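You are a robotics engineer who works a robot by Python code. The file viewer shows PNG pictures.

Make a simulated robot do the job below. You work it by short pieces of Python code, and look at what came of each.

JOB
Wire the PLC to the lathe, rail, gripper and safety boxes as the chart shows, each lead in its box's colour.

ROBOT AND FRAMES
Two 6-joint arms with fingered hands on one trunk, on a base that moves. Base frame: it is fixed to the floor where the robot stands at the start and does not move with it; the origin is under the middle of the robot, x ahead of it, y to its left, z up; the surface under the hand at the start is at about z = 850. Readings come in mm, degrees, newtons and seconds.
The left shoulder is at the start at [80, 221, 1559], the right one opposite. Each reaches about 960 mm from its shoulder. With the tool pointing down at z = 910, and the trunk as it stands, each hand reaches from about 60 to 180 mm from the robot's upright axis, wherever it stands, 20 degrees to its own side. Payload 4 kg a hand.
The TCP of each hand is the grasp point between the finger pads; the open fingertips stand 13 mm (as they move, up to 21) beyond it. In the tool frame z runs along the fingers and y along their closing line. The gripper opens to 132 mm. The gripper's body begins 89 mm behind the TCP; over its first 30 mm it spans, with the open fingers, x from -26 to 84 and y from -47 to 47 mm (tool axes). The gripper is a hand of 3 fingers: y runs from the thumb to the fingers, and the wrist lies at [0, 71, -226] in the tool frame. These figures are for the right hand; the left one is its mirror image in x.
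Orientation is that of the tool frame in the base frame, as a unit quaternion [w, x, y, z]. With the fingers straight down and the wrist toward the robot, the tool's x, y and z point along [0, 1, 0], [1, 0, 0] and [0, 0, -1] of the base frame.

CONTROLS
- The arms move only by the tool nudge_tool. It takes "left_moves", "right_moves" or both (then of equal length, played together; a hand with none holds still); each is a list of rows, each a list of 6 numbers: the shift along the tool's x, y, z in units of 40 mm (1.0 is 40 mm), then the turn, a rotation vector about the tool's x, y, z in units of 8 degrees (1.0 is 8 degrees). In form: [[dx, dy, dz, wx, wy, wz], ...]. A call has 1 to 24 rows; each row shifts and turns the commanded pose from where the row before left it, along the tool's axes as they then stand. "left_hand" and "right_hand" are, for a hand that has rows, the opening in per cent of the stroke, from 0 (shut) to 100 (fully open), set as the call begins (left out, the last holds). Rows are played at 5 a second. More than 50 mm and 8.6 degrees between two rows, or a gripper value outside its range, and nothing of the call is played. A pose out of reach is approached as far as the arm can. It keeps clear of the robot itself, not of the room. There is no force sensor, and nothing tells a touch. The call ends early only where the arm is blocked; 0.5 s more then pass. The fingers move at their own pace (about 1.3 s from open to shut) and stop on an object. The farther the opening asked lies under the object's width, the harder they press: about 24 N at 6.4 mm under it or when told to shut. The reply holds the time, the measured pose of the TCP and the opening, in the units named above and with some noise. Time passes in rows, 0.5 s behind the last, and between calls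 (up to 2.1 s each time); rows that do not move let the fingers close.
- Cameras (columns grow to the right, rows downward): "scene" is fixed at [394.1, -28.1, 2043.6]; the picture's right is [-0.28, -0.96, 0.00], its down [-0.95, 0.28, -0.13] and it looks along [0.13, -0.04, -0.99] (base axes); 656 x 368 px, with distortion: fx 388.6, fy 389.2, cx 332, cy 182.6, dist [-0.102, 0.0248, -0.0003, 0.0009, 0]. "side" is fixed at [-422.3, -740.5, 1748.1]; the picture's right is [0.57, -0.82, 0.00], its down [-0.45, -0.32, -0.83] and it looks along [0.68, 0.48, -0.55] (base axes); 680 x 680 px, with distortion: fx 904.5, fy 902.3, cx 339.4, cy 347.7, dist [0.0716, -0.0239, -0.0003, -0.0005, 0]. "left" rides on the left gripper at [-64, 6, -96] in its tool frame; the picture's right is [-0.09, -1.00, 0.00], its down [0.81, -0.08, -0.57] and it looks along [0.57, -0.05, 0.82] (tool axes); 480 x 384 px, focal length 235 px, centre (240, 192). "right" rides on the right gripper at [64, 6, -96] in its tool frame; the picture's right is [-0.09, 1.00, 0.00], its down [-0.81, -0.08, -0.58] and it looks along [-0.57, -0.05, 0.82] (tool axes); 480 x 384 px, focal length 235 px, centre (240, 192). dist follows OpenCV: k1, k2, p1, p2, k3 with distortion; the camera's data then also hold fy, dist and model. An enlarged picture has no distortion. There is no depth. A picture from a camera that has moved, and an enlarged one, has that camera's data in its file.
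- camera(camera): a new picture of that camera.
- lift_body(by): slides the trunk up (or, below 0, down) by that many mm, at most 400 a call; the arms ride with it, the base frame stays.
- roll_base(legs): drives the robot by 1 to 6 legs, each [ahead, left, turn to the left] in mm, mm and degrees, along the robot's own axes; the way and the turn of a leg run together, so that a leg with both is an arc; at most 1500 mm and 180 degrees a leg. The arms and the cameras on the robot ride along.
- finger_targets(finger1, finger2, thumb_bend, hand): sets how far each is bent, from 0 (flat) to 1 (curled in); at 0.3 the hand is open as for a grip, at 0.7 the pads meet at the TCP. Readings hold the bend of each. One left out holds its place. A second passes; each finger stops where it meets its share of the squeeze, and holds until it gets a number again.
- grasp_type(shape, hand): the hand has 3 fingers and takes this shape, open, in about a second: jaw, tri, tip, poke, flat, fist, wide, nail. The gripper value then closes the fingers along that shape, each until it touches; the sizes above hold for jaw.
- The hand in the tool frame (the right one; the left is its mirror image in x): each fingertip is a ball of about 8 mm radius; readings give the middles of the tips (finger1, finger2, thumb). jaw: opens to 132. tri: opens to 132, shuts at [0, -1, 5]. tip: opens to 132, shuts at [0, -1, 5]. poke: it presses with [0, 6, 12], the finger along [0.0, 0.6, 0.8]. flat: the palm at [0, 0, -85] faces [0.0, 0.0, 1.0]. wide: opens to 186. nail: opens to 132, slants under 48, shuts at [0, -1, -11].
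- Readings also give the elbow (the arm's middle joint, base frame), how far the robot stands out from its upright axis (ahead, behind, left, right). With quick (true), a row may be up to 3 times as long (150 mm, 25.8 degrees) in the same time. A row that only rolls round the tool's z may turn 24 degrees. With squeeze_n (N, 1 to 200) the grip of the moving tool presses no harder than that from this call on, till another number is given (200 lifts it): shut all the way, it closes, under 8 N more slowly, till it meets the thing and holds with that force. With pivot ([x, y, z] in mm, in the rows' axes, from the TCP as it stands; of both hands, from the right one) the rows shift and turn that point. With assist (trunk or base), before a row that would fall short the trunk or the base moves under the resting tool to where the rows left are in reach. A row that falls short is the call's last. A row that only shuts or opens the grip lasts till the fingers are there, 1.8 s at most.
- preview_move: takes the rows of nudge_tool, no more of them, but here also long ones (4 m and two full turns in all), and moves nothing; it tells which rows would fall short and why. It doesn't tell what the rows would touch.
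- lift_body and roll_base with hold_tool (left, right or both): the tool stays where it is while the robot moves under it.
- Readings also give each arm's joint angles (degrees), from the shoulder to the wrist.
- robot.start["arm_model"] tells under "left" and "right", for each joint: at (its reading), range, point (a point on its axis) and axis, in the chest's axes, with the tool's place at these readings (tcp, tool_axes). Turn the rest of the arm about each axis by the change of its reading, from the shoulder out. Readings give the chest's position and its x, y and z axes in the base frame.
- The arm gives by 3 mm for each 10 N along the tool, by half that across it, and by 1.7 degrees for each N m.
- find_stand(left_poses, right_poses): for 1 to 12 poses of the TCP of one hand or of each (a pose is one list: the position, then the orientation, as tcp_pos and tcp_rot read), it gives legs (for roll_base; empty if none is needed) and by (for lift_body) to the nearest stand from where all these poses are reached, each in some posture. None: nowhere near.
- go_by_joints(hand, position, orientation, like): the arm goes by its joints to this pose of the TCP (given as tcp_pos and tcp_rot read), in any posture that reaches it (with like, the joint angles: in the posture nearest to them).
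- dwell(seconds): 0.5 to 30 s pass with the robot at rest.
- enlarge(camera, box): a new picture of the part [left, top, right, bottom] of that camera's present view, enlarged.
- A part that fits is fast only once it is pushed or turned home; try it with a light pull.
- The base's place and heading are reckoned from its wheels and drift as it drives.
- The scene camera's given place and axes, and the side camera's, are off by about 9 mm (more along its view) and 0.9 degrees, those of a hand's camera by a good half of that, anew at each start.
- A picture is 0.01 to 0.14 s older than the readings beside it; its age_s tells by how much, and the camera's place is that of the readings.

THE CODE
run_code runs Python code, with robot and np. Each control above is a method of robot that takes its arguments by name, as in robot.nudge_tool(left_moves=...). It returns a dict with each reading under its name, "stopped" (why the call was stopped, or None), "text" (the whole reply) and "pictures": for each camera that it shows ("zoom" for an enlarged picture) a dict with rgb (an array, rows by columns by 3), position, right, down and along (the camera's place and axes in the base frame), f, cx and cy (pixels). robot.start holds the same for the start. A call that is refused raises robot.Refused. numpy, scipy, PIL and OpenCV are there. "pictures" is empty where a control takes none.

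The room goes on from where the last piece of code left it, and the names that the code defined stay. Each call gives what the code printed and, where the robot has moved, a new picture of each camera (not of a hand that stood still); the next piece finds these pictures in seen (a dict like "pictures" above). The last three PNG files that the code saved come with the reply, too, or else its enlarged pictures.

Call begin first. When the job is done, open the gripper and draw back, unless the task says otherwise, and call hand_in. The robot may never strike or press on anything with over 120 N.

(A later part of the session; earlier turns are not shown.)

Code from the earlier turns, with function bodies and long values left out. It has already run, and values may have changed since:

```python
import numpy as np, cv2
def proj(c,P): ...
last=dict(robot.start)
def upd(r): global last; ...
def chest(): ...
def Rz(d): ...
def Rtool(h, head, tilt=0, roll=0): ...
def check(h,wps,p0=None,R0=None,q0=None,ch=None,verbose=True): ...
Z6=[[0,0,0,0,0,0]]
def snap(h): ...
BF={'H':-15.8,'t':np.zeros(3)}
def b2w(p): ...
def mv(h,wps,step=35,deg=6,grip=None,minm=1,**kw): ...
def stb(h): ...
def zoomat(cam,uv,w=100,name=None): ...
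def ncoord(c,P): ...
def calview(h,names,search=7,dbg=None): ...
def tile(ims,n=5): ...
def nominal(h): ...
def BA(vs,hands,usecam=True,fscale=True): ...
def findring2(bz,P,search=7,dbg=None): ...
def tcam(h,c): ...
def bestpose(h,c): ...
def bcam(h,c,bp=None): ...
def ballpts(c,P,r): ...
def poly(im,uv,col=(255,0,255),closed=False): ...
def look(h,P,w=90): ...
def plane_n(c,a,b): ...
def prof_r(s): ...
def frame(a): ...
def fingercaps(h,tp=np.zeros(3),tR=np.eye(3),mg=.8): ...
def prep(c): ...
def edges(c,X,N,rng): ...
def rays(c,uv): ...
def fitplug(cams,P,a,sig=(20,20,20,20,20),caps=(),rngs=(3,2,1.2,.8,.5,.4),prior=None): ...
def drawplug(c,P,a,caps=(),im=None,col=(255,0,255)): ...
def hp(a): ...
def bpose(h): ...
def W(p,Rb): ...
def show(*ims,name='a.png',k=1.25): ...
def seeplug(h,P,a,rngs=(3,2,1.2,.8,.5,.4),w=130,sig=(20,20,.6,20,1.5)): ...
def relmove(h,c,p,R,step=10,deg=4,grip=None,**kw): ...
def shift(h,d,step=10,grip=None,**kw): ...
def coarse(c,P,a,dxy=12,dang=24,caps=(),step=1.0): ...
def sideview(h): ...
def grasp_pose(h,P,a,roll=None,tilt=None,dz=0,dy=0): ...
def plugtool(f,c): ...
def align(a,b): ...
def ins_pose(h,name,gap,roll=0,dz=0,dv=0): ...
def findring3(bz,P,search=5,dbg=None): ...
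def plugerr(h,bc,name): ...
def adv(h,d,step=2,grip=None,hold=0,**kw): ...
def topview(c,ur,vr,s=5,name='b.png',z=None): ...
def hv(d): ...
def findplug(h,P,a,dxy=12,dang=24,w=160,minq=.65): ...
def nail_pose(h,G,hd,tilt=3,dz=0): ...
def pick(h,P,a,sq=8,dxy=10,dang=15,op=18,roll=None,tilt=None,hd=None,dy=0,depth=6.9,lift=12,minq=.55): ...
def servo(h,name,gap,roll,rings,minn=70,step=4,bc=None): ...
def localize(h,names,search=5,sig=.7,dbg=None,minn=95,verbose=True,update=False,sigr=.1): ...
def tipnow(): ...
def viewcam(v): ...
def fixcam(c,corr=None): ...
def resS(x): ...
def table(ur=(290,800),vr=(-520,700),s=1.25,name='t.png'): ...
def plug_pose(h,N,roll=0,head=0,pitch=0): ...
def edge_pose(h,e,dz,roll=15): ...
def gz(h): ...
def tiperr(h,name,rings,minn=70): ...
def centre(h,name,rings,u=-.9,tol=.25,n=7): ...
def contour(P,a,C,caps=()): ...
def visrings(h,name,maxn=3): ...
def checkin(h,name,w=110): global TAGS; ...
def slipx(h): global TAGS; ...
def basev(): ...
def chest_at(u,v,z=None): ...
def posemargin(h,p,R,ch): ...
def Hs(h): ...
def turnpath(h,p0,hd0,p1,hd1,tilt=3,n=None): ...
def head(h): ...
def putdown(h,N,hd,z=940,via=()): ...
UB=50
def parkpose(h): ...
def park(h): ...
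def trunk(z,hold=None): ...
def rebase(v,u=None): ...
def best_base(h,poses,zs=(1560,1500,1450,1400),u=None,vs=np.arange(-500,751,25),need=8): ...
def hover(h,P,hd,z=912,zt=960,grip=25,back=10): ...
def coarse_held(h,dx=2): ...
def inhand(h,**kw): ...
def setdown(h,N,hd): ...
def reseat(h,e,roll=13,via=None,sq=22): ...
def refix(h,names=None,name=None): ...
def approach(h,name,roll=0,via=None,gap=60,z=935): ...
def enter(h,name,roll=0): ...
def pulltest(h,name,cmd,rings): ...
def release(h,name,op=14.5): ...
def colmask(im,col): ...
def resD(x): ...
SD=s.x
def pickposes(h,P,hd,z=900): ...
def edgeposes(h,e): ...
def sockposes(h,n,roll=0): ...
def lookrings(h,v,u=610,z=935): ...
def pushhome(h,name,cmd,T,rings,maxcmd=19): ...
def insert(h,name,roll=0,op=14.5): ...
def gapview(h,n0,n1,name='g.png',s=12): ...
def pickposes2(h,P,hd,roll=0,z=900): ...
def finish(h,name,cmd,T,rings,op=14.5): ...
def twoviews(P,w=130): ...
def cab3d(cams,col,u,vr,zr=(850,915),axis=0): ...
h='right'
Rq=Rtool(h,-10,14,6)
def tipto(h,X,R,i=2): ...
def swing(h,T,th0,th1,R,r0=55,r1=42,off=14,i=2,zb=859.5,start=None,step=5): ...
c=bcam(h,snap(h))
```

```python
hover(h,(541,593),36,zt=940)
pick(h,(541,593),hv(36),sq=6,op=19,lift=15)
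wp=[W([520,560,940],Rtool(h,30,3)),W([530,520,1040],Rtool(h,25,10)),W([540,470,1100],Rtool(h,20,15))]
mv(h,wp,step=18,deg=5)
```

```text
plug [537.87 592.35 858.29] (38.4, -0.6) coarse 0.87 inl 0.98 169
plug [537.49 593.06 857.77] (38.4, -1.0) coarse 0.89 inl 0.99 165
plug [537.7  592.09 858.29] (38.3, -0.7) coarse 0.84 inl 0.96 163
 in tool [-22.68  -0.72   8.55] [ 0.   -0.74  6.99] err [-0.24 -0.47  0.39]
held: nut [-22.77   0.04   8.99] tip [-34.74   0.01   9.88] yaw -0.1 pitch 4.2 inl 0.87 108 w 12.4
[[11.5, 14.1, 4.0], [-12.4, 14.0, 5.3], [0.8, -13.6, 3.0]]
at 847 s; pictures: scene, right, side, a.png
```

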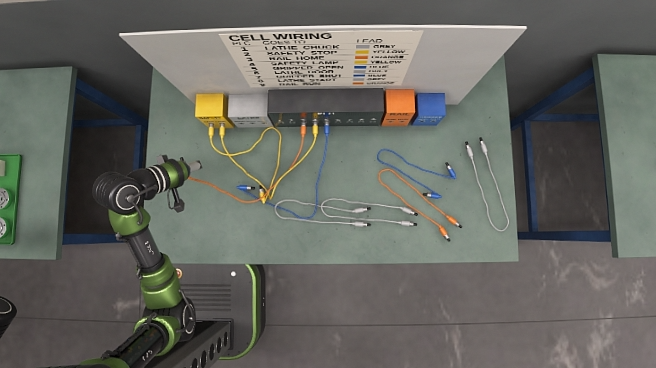

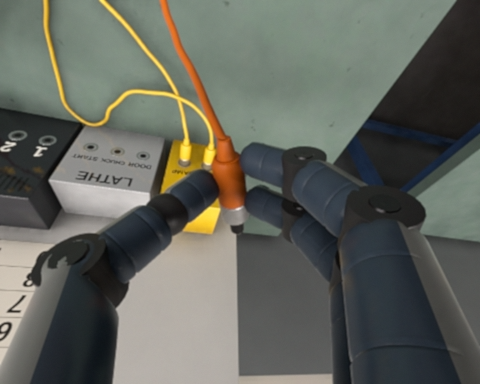

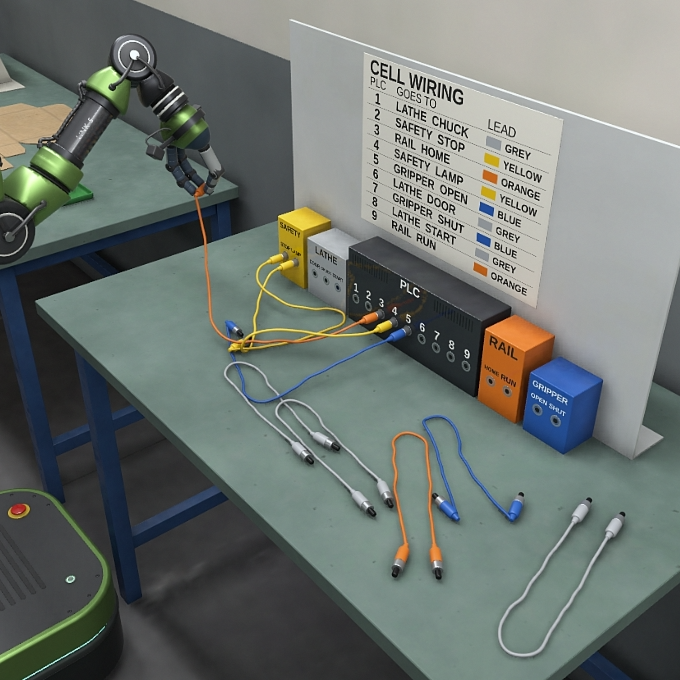

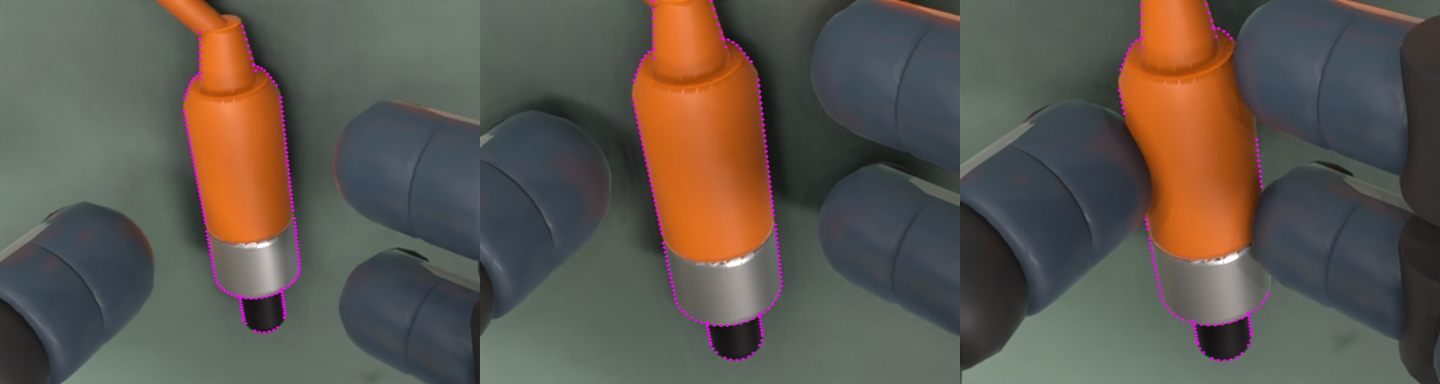

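```python
reseat(h,'SAFL',via=[([600,490,1050],8)])
```

```text
held: nut [-22.79  -0.32   9.19] tip [-34.75  -0.42  10.19] yaw -0.5 pitch 4.7 inl 0.92 102 w 12.7
  push 5 gz 6.46 q 0.89 w 11.1
  push 6 gz 6.09 q 0.92 w 11.4
  push 7 gz 5.98 q 0.93 w 11.4
  push 8 gz 5.84 q 0.93 w 11.5
  push 9 gz 3.82 q 0.97 w 12.4
held: nut [-22.81   0.81   5.13] tip [-34.78   0.59   5.97] yaw -1.0 pitch 4.0 inl 0.91 103 w 12.1
  gz 3.53 [[11.9, 13.6, 5.3], [-12.1, 13.3, 4.7], [-0.5, -11.8, 2.4]]
at 859 s; pictures: scene, right, side, r.png
```

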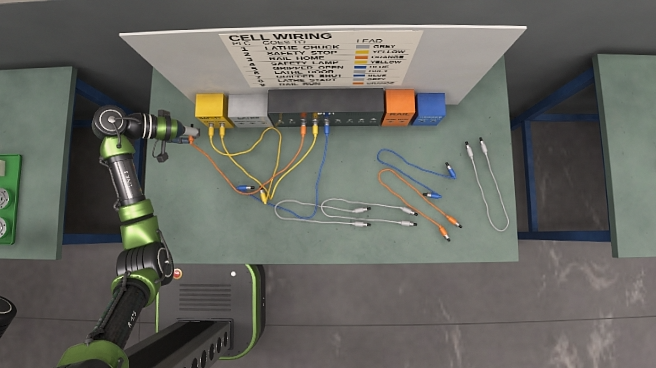

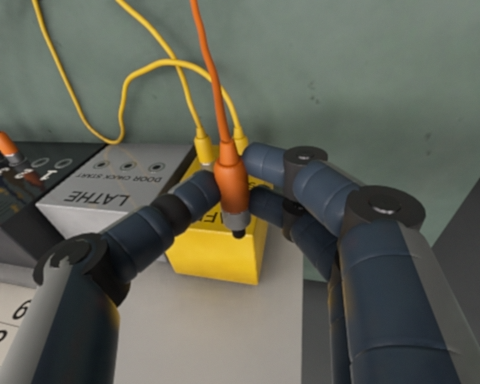

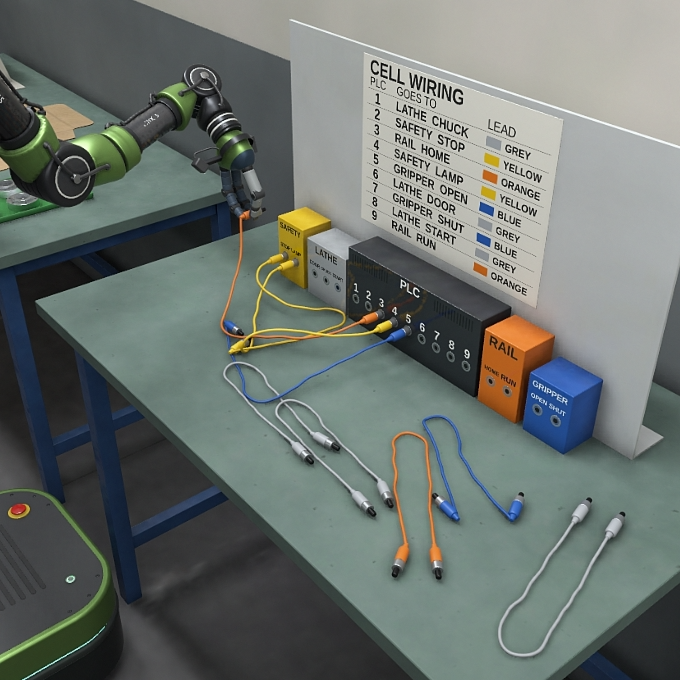

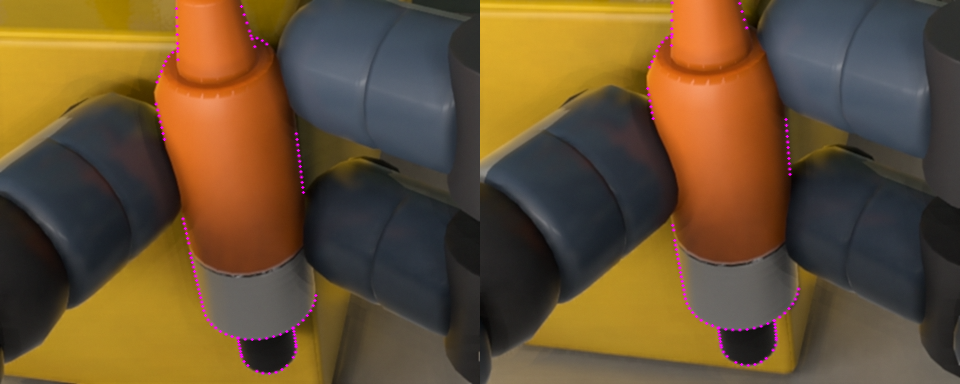

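```python
def bestR(h,p,hds=(0,15,30),ts=(10,25,40),rs=(-12,0,12),ch=None):
    ch=ch or chest();o=sorted([(posemargin(h,p,Rtool(h,a*-Hs(h),t,r),ch)-.1*(abs(a)+t+abs(r)),a*-Hs(h),t,r) for a in hds for t in ts for r in rs],reverse=True);return o[0]
b=bestR(h,[540,440,1230]);print(b)
wp=[W([600,490,1130],Rtool(h,b[1]/2,b[2]/2,b[3]/2)),W([540,440,1230],Rtool(h,*b[1:]))]
mv(h,wp,step=20,deg=5)
rebase(350)
stb(h);z=zoomat('side',(330,300),420);show(z['rgb'],k=1)
```

```text
(np.float64(-0.017045601593619786), 30, 10, -12)
base [  49.15  359.84 1499.9 ] [141.4, 322.2, -15.0]
right bench [ 540.03  103.04 1229.4 ] x [-0.84 -0.52 -0.17] z [ 0.25 -0.1  -0.96] q [-7.3, 14.1, 0.0, 138.5, -46.5, -110.0, -143.1] w 11.6
at 867 s; pictures: scene, right, left, side, a.png
```

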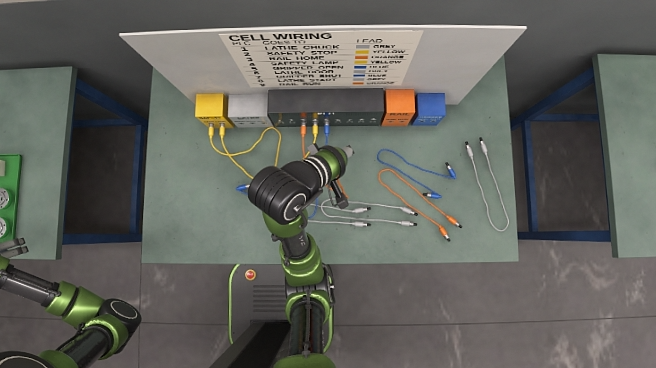

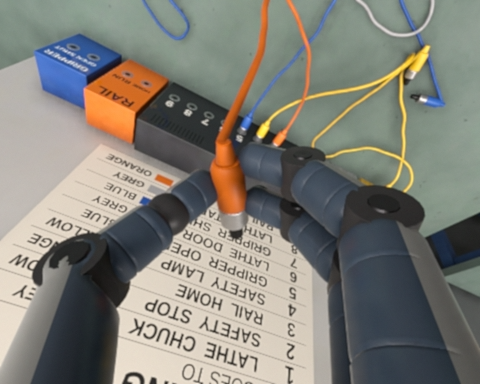

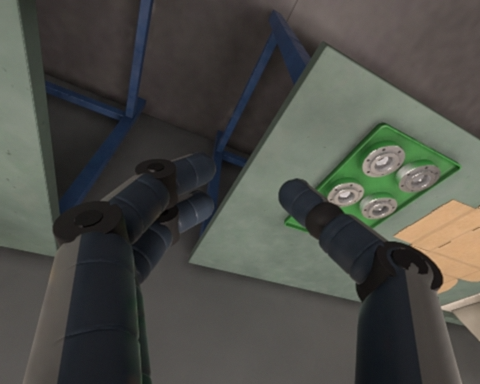

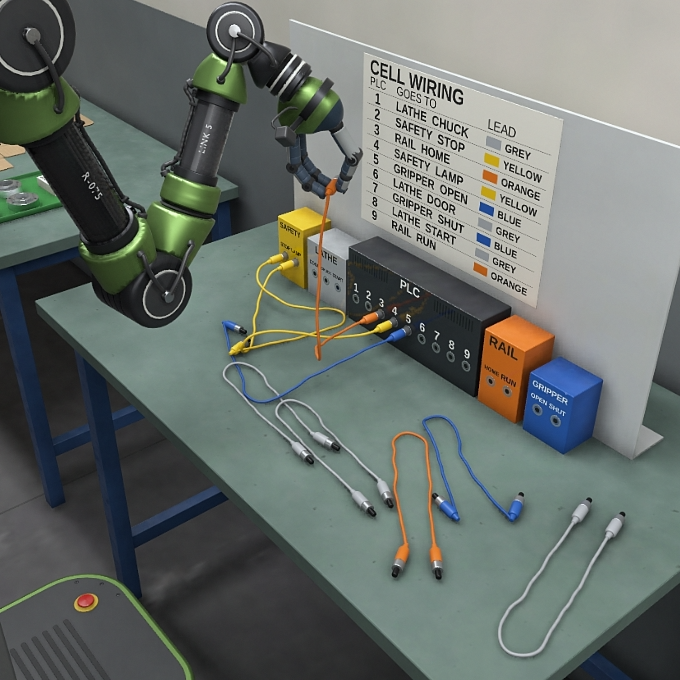

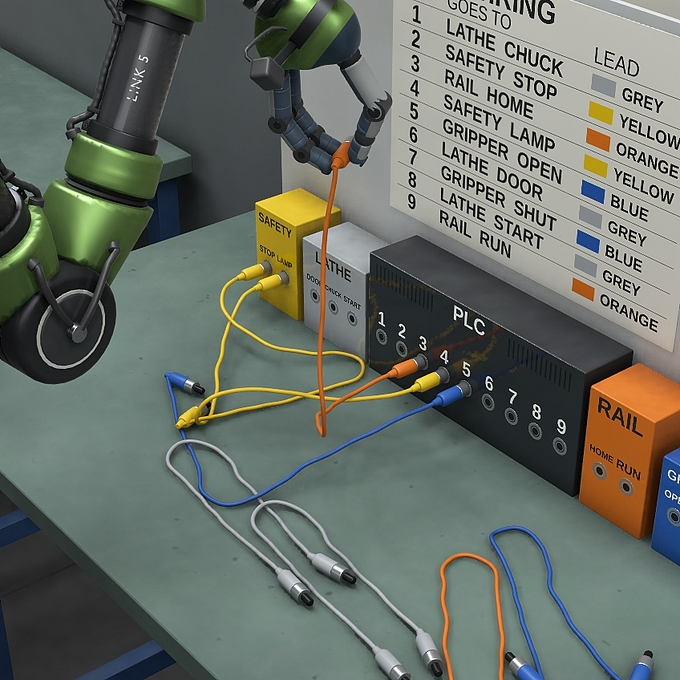

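```python
mv(h,[W([600,-20,1170],Rtool(h,15,8,-6)),W([635,-70,1060],Rtool(h,3,3,0))],step=22,deg=5)
im=approach(h,'HOME',roll=0,z=945)
insert(h,'HOME',roll=0)
```

```text
held: nut [-23.    -0.82   5.25] tip [-34.96  -1.06   6.25] yaw -1.2 pitch 4.7 inl 0.9 105 w 11.9
  gz 3.34
rings {'RUN': (9.43, 158), 'HOME': (9.46, 158)} d [-0.51 -7.37  0.    0.12  0.   -0.08] chi 0.62
  frame -15.78 [ 2.71 -2.29 -0.  ]
held: nut [-23.04  -0.84   5.31] tip [-34.99  -1.09   6.32] yaw -1.2 pitch 4.9 inl 0.96 105 w 11.9
rings {'RUN': (9.47, 158), 'HOME': (9.5, 158)} d [ 0.09  0.19  0.2   0.07 -0.   -0.04] chi 0.56
nut-socket [-28.66   0.51  -0.08] tip-socket [-16.66   0.51  -0.16] axis (-0.0, -0.4)
  rings ['HOME']
  centred [-0.71  0.3   0.2 ] n 3 rings 1
  cmd 2.1 tip [ 0.68 -0.35  0.37]
  cmd 3.6 tip [ 2.18 -0.06  0.37]
  cmd 6.6 tip [ 3.86 -0.05 -0.51] 1
  cmd 9.6 tip [ 6.18 -0.06  0.07] 1
  cmd 11.6 tip [ 7.55 -0.23 -0.6 ] 1
  cmd 13.6 tip [ 8.14 -0.25 -0.58] 1
no rings
  cmd 15.6 tip [12.07 -0.46  0.01] 0
no rings
  cmd 17.6 tip [12.4  -0.53 -0.13] 0
  slip -0.92 q 0.81
no rings
  pull: tip [11.96 -0.26  0.17] None
HOME CHECK nut-socket [-0.39  0.18  0.16] axis (0.0, 0.3) inl 0.98 135 rings 1
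at 892 s; pictures: scene, right, side, a.png
```

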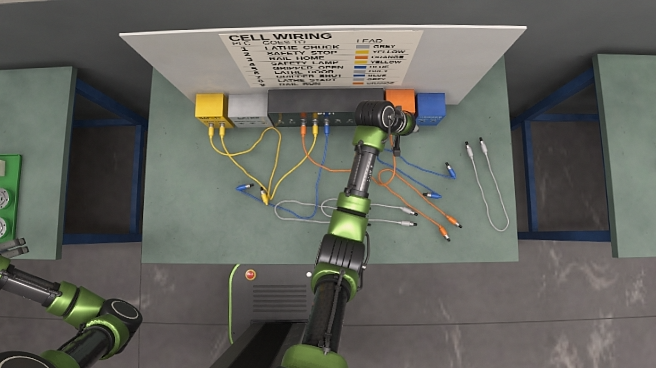

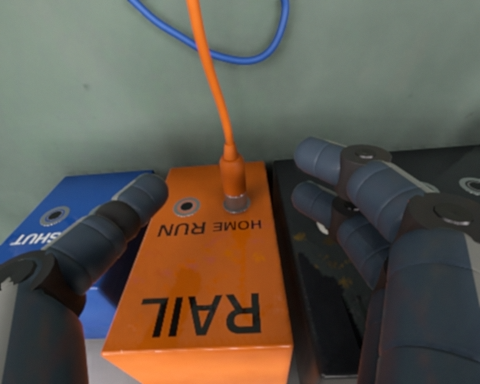

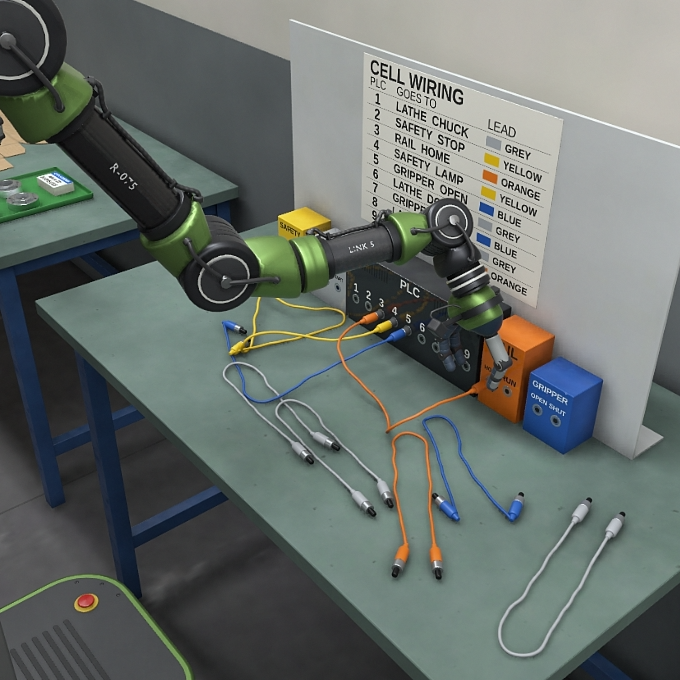

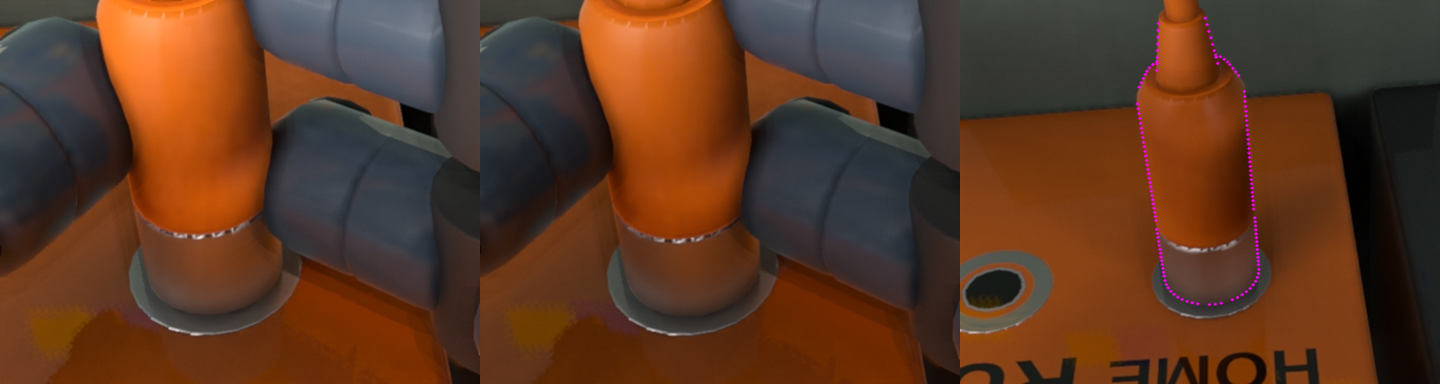

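```python
park(h);table();table((430,600),(230,450),5,'b.png')
c=fixcam(robot.camera(camera='side')['pictures']['side'],SD);uv=proj(c,[505,330,860]);z=zoomat('side',uv,115);show(z['rgb'],name='a.png',k=1)
```

```text
at 896 s; pictures: scene, right, side, t.png, b.png, a.png
```

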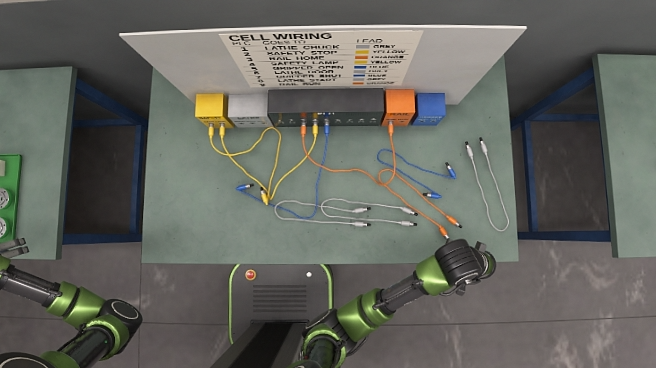

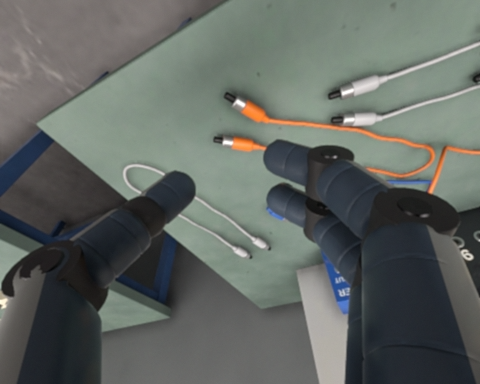

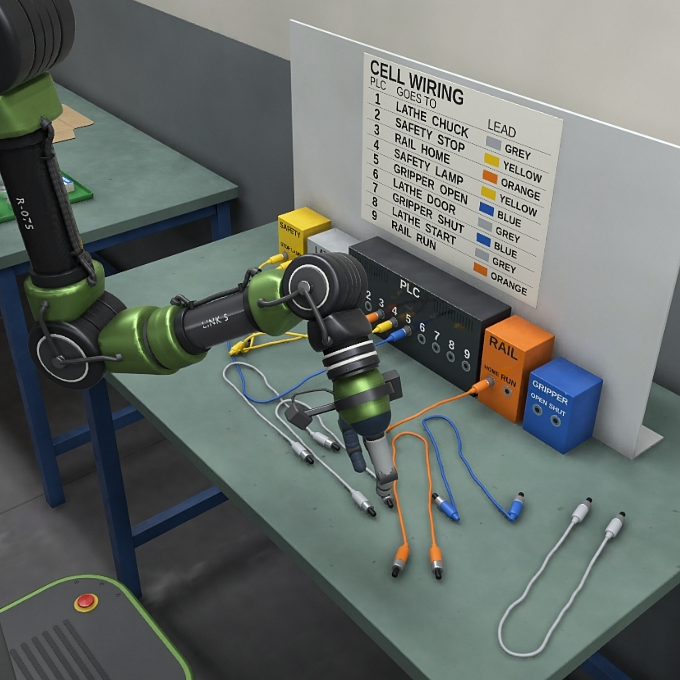

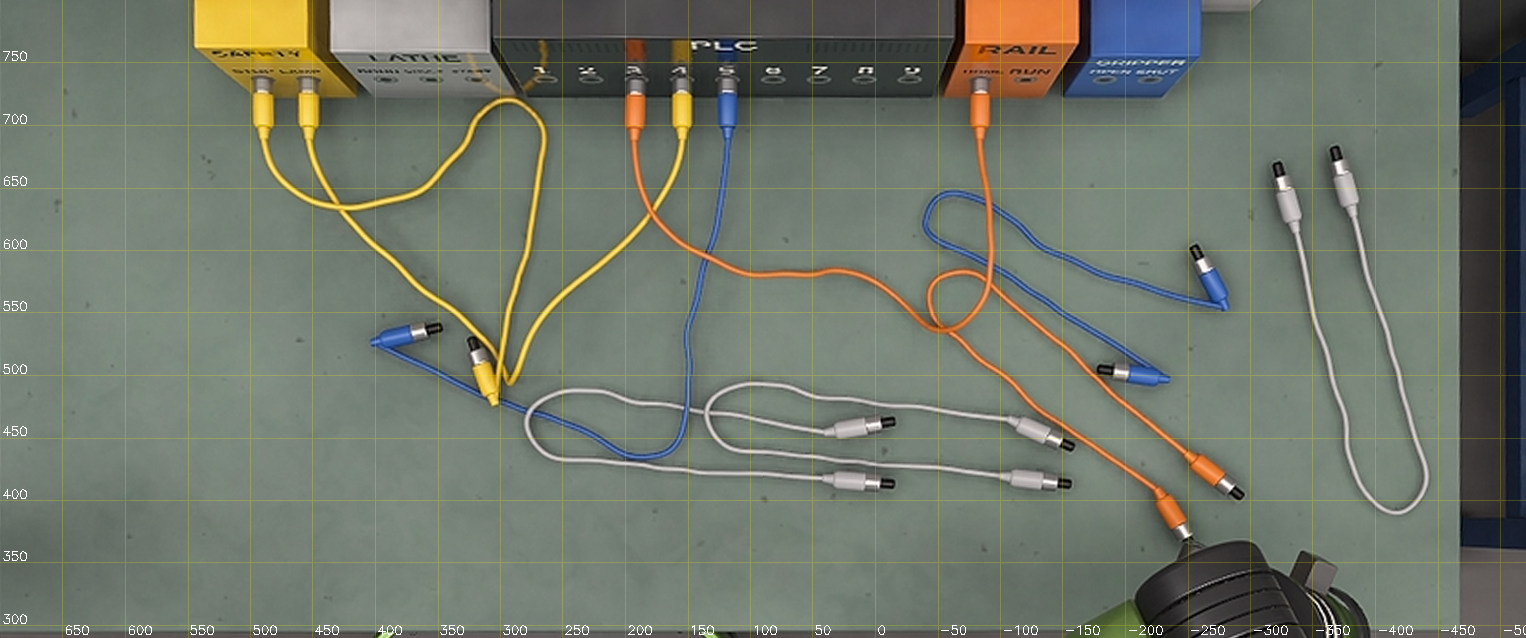

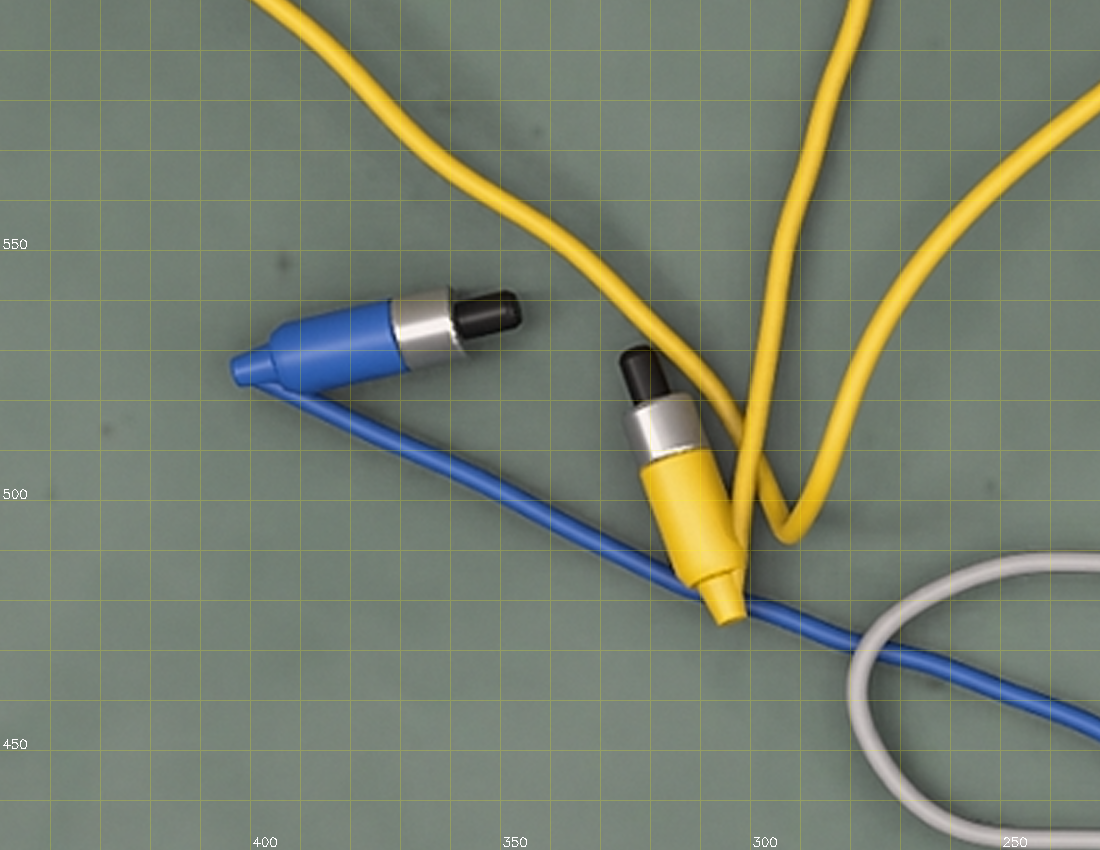

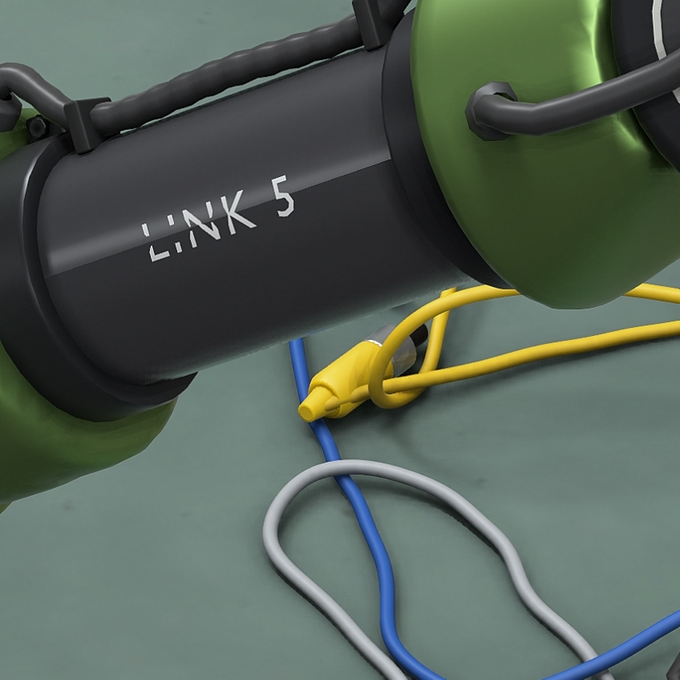

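```python
def sweep(h,pts,R,i=2,zb=858.8,step=6,grip=55,zt=960):
    p,R0=bpose(h);P=[np.array([q[0],q[1],zb if len(q)<3 else q[2]]) for q in pts];tip=np.array([0,-45.3,3.7]) if grip==55 and i==2 else np.array(last[h+'_fingertips'][i])
    T=lambda X:W(X-R@tip,R);q0=P[0]-R@tip
    wp=([W([p[0],p[1],zt],R0)] if p[2]<zt-15 else [])+[W([q0[0],q0[1],zt],R),T(P[0]+[0,0,14])];d=(P[-2]-P[-1]);d/=np.linalg.norm(d)
    wp2=[T(X) for X in P]+[T(P[-1]+5*d),T(P[-1]+6*d+[0,0,20])];wp3=[T(P[-1]+6*d+[0,0,70])]
    if check(h,wp+wp2+wp3,verbose=False)[0]<1: check(h,wp+wp2+wp3);raise Exception('margin')
    mv(h,wp,step=35,deg=7,grip=grip);mv(h,wp2,step=step);mv(h,wp3,step=20)
h='right'
for hd in (40,50,60): print(hd,[round(posemargin(h,p,Rtool(h,hd,5,12),chest())) for p in ([480,365,872],[380,440,872],[480,365,960])])
p,R=bpose(h);mv(h,turnpath(h,p,head(h),[470,100,1000],35),step=40,deg=7)
sweep(h,[(514,343),(445,372),(405,425)],Rtool(h,55,5,12))
c=bcam(h,snap(h));show(c['rgb'],k=1)
```

```text
40 [28, 19, 15]
50 [33, 24, 20]
60 [37, 29, 24]
at 910 s; pictures: scene, right, side, a.png
```

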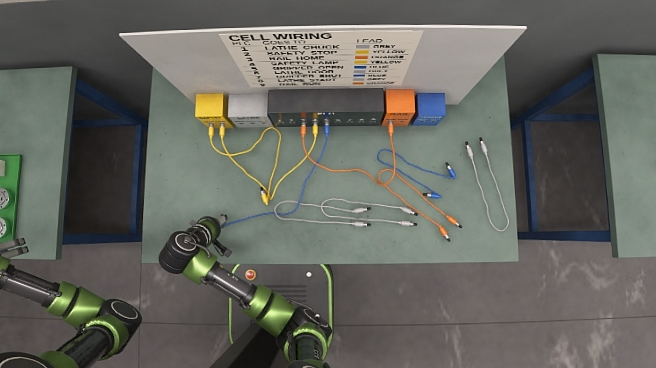

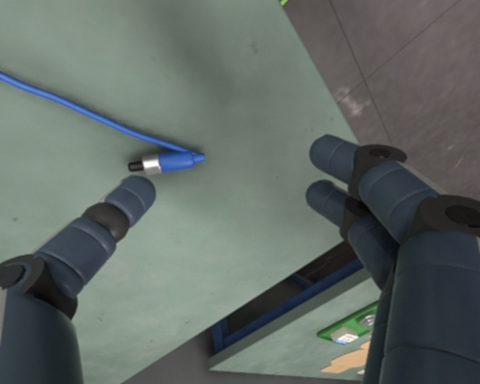

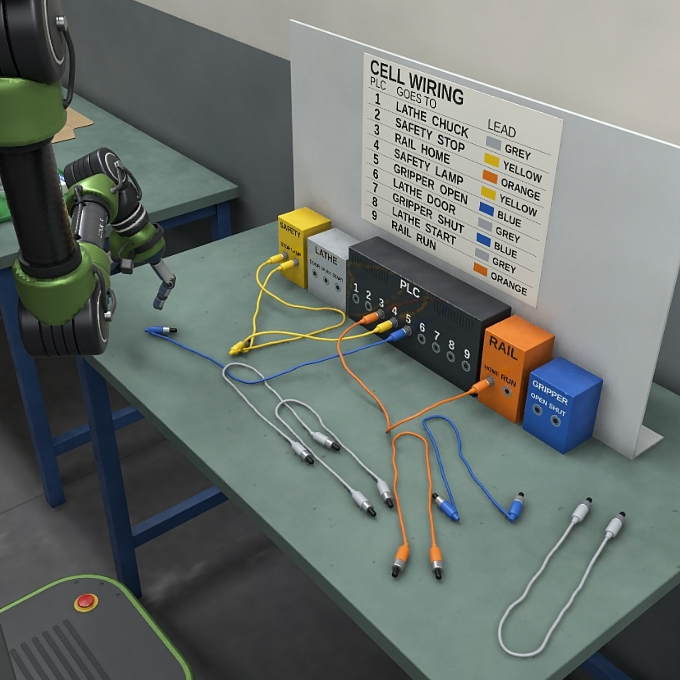

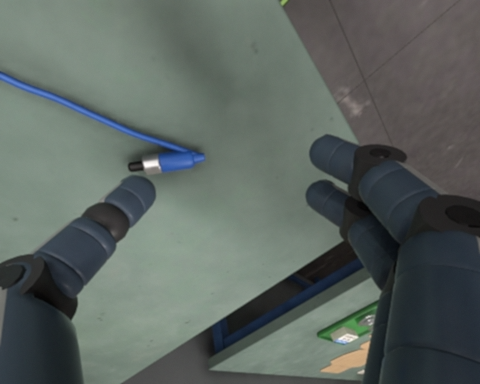

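```python
table((430,580),(230,420),5,'b.png')
for hd in (60,70,80,90): print(hd,[round(posemargin(h,p,R,chest())) for p,R in pickposes(h,(485,350),hd)])
best_base('right',pickposes(h,(485,350),75)+edgeposes(h,'PLCL')+sockposes(h,'2',-12),zs=(1530,1500,1450),vs=np.arange(200,901,25))
```

```text
60 [40, 36]
70 [47, 42]
80 [45, 42]
90 [32, 30]
  z 1530 best v 550 margin 12.8 ok [(475, 550)]
  z 1500 best v 550 margin 11.5 ok [(525, 550), (725, 750)]
  z 1450 best v 800 margin 17.0 ok [(750, 825)]
at 910 s; pictures: b.png
```

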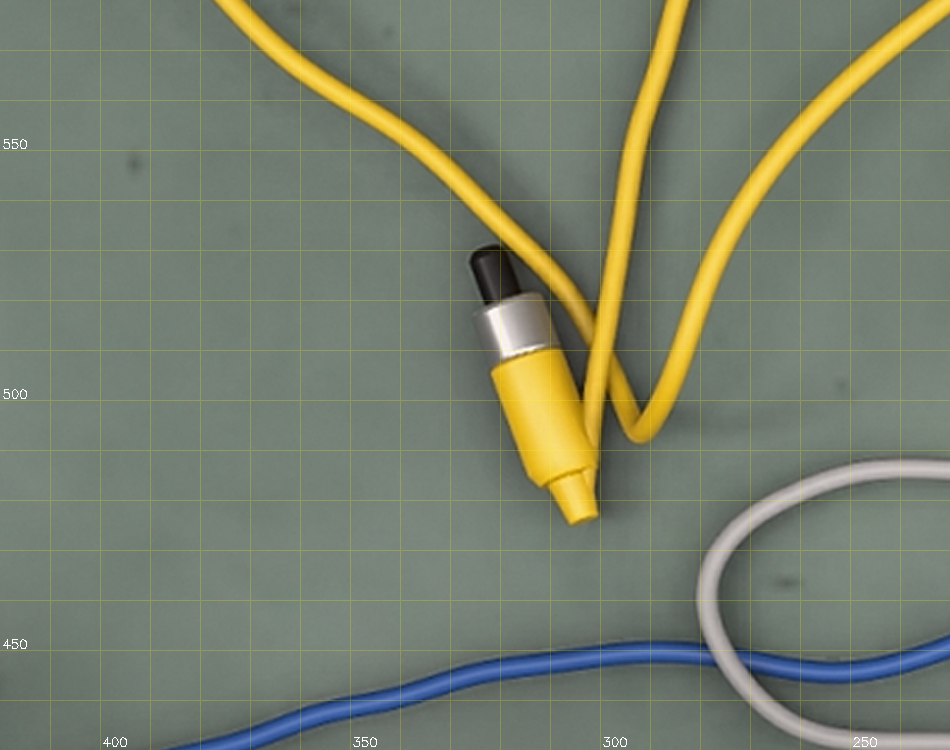

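```python
T=np.array([476,304,0.]);pts=[(517,307.5,872),(517,309,866),(515.5,313,861)]+[tuple((T+40*hv(t)+12*hv(t-90))[:2])+(859.5,) for t in (42,52,62)]
sweep(h,pts,Rtool(h,55,5,12),step=4,zt=940)
mv(h,[W([455,345,925],Rtool(h,65,3))],grip=30)
c=bcam(h,snap(h));topview(c,(420,580),(250,430),s=4,name='b.png')
```

```text
at 920 s; pictures: scene, right, side, b.png
```

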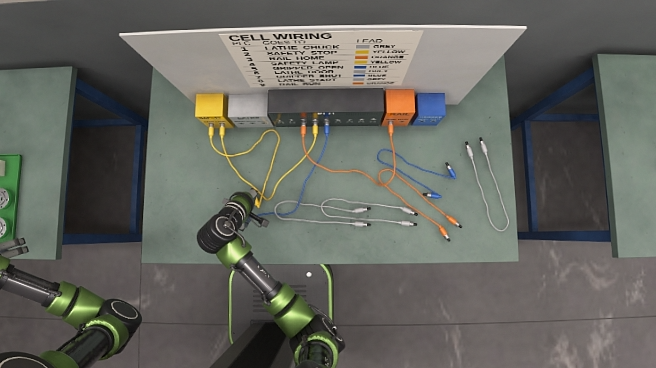

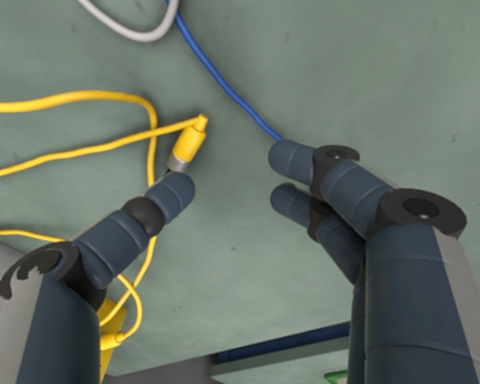

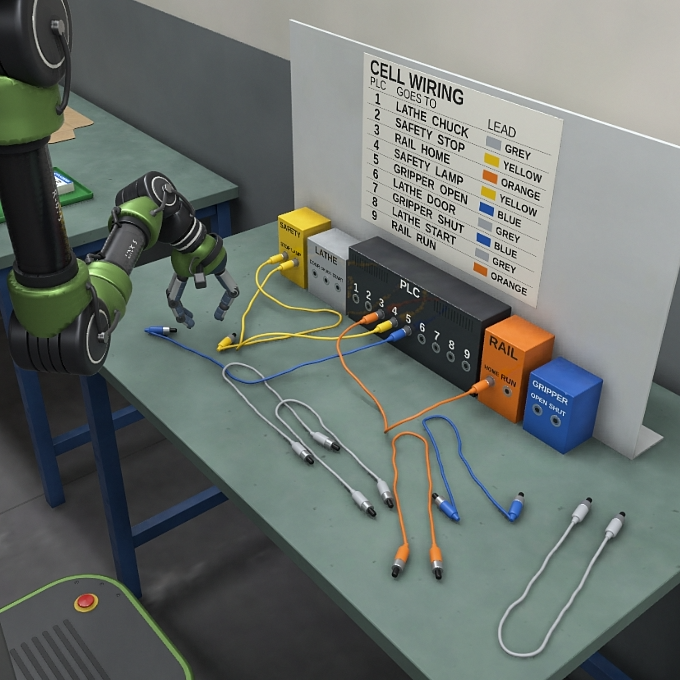

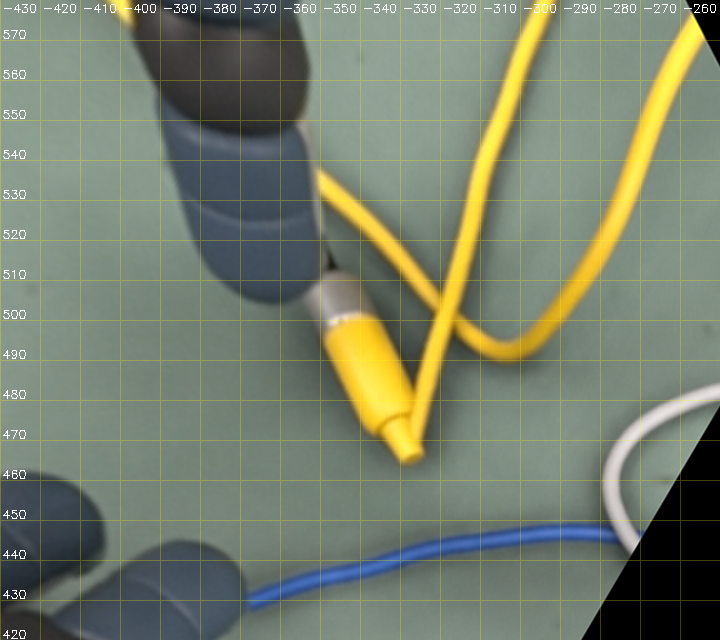

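```python
T=np.array([465,327,0.]);pts=[(513,338,872),(512.5,339,865),(511,342,859.5)]+[tuple((T+46*hv(t)+12*hv(t-90))[:2])+(859,) for t in (45,58,70,80)]
sweep(h,pts,Rtool(h,55,5,12),step=4,zt=935)
mv(h,[W([465,335,925],Rtool(h,70,3))],grip=40)
c=bcam(h,snap(h));topview(c,(420,580),(270,450),s=4,name='b.png')
```

```text
at 931 s; pictures: scene, right, side, b.png
```

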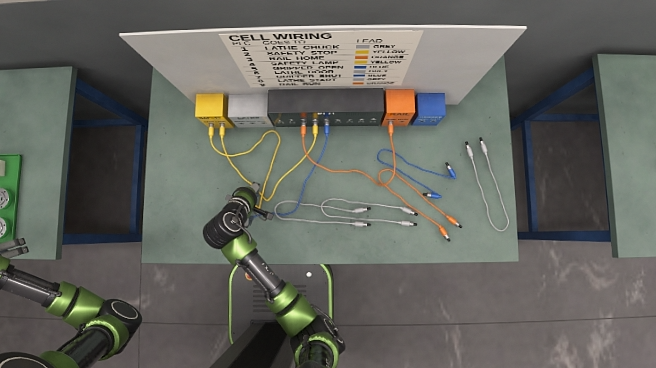

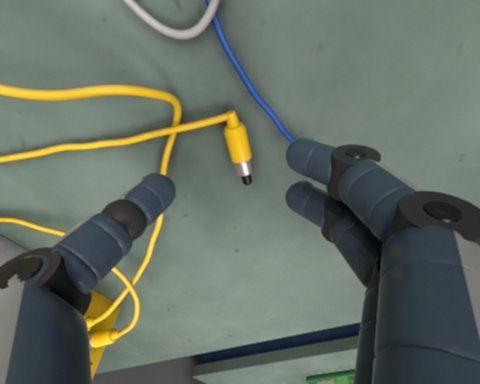

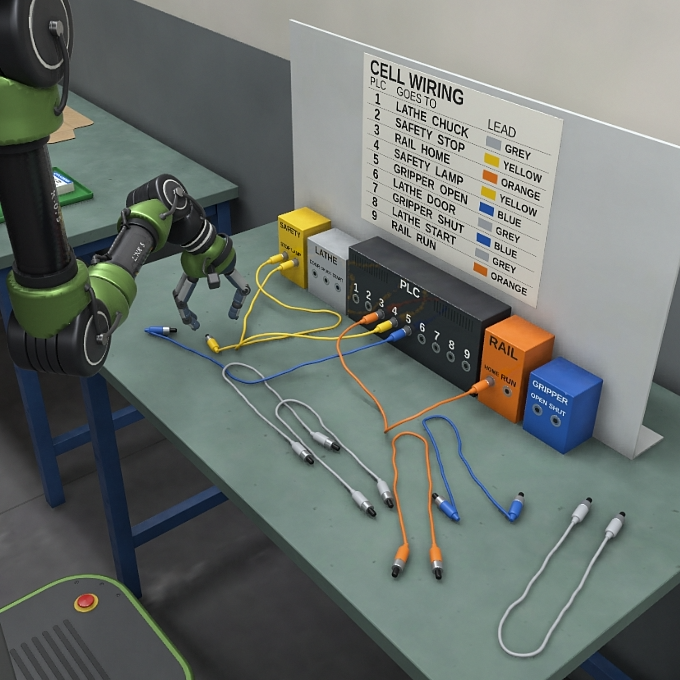

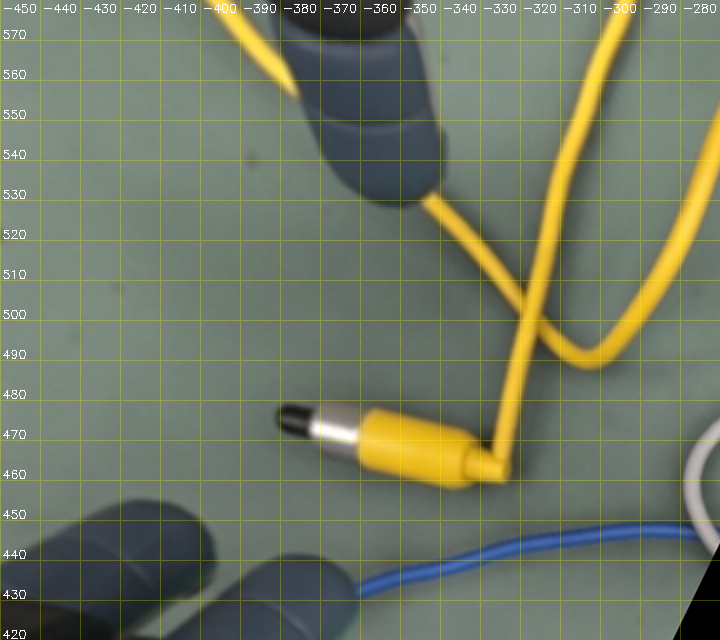

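```python
def rebase(v,u=None,hold=None):
    u=UB if u is None else u
    c=basev();Cx=chest()[1];hd=np.degrees(np.arctan2(Cx[1,0],Cx[0,0]));d=Rz(-hd)@(b2w([u,v,0])-b2w([c[0],c[1],0]))
    r=upd(robot.roll_base(legs=[[float(d[0]),float(d[1]),float(BF['H']-hd) if abs(BF['H']-hd)>.8 else 0.]],**({'hold_tool':hold} if hold else {})));print('base',basev(),last['robot x, y, heading'],r['stopped']);BF['moved']=True
hover(h,(473.5,370),78,zt=930)
pick(h,(473.5,370),hv(78),sq=6,op=18,lift=15)
mv(h,[W([490,350,925],Rtool(h,60,3)),W([560,330,965],Rtool(h,25,3))],step=18,deg=5)
rebase(625,hold='right')
mv(h,[W([615,280,955],Rtool(h,0,5))],step=18,deg=5)
refix(h);stb(h)
```

```text
plug [473.29 368.49 858.09] (76.4, -0.0) coarse 0.73 inl 0.89 165
plug [472.31 368.75 858.14] (76.3, -0.3) coarse 0.8 inl 0.89 165
plug [473.09 368.77 857.6 ] (76.5, -0.4) coarse 0.74 inl 0.89 163
 in tool [-22.45  -0.36   8.41] [ 0.   -0.27  7.21] err [0.07 0.02 0.46]
held: nut [-22.46  -0.18   8.28] tip [-34.44  -0.07   9.  ] yaw 0.5 pitch 3.4 inl 0.83 106 w 12.5
[[12.8, 13.1, 5.0], [-11.7, 12.6, 5.2], [-1.0, -13.8, 2.5]]
base [  49.69  622.37 1500.  ] [218.4, 584.6, -15.2] None
rings {'START': (9.49, 135), '1': (9.6, 157), '2': (9.59, 158)} d [ 1.44  4.61 -0.02  0.2  -0.01 -0.02] chi 0.75
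  frame -15.76 [ 0.12 -6.6   0.02]
right bench [617.3  282.37 956.5 ] x [-1.    0.   -0.09] z [ 0.09 -0.   -1.  ] q [7.2, 13.5, 0.0, 89.1, -39.2, -91.7, -99.7] w 11.7
at 950 s; pictures: scene, right, left, side, a.png
```

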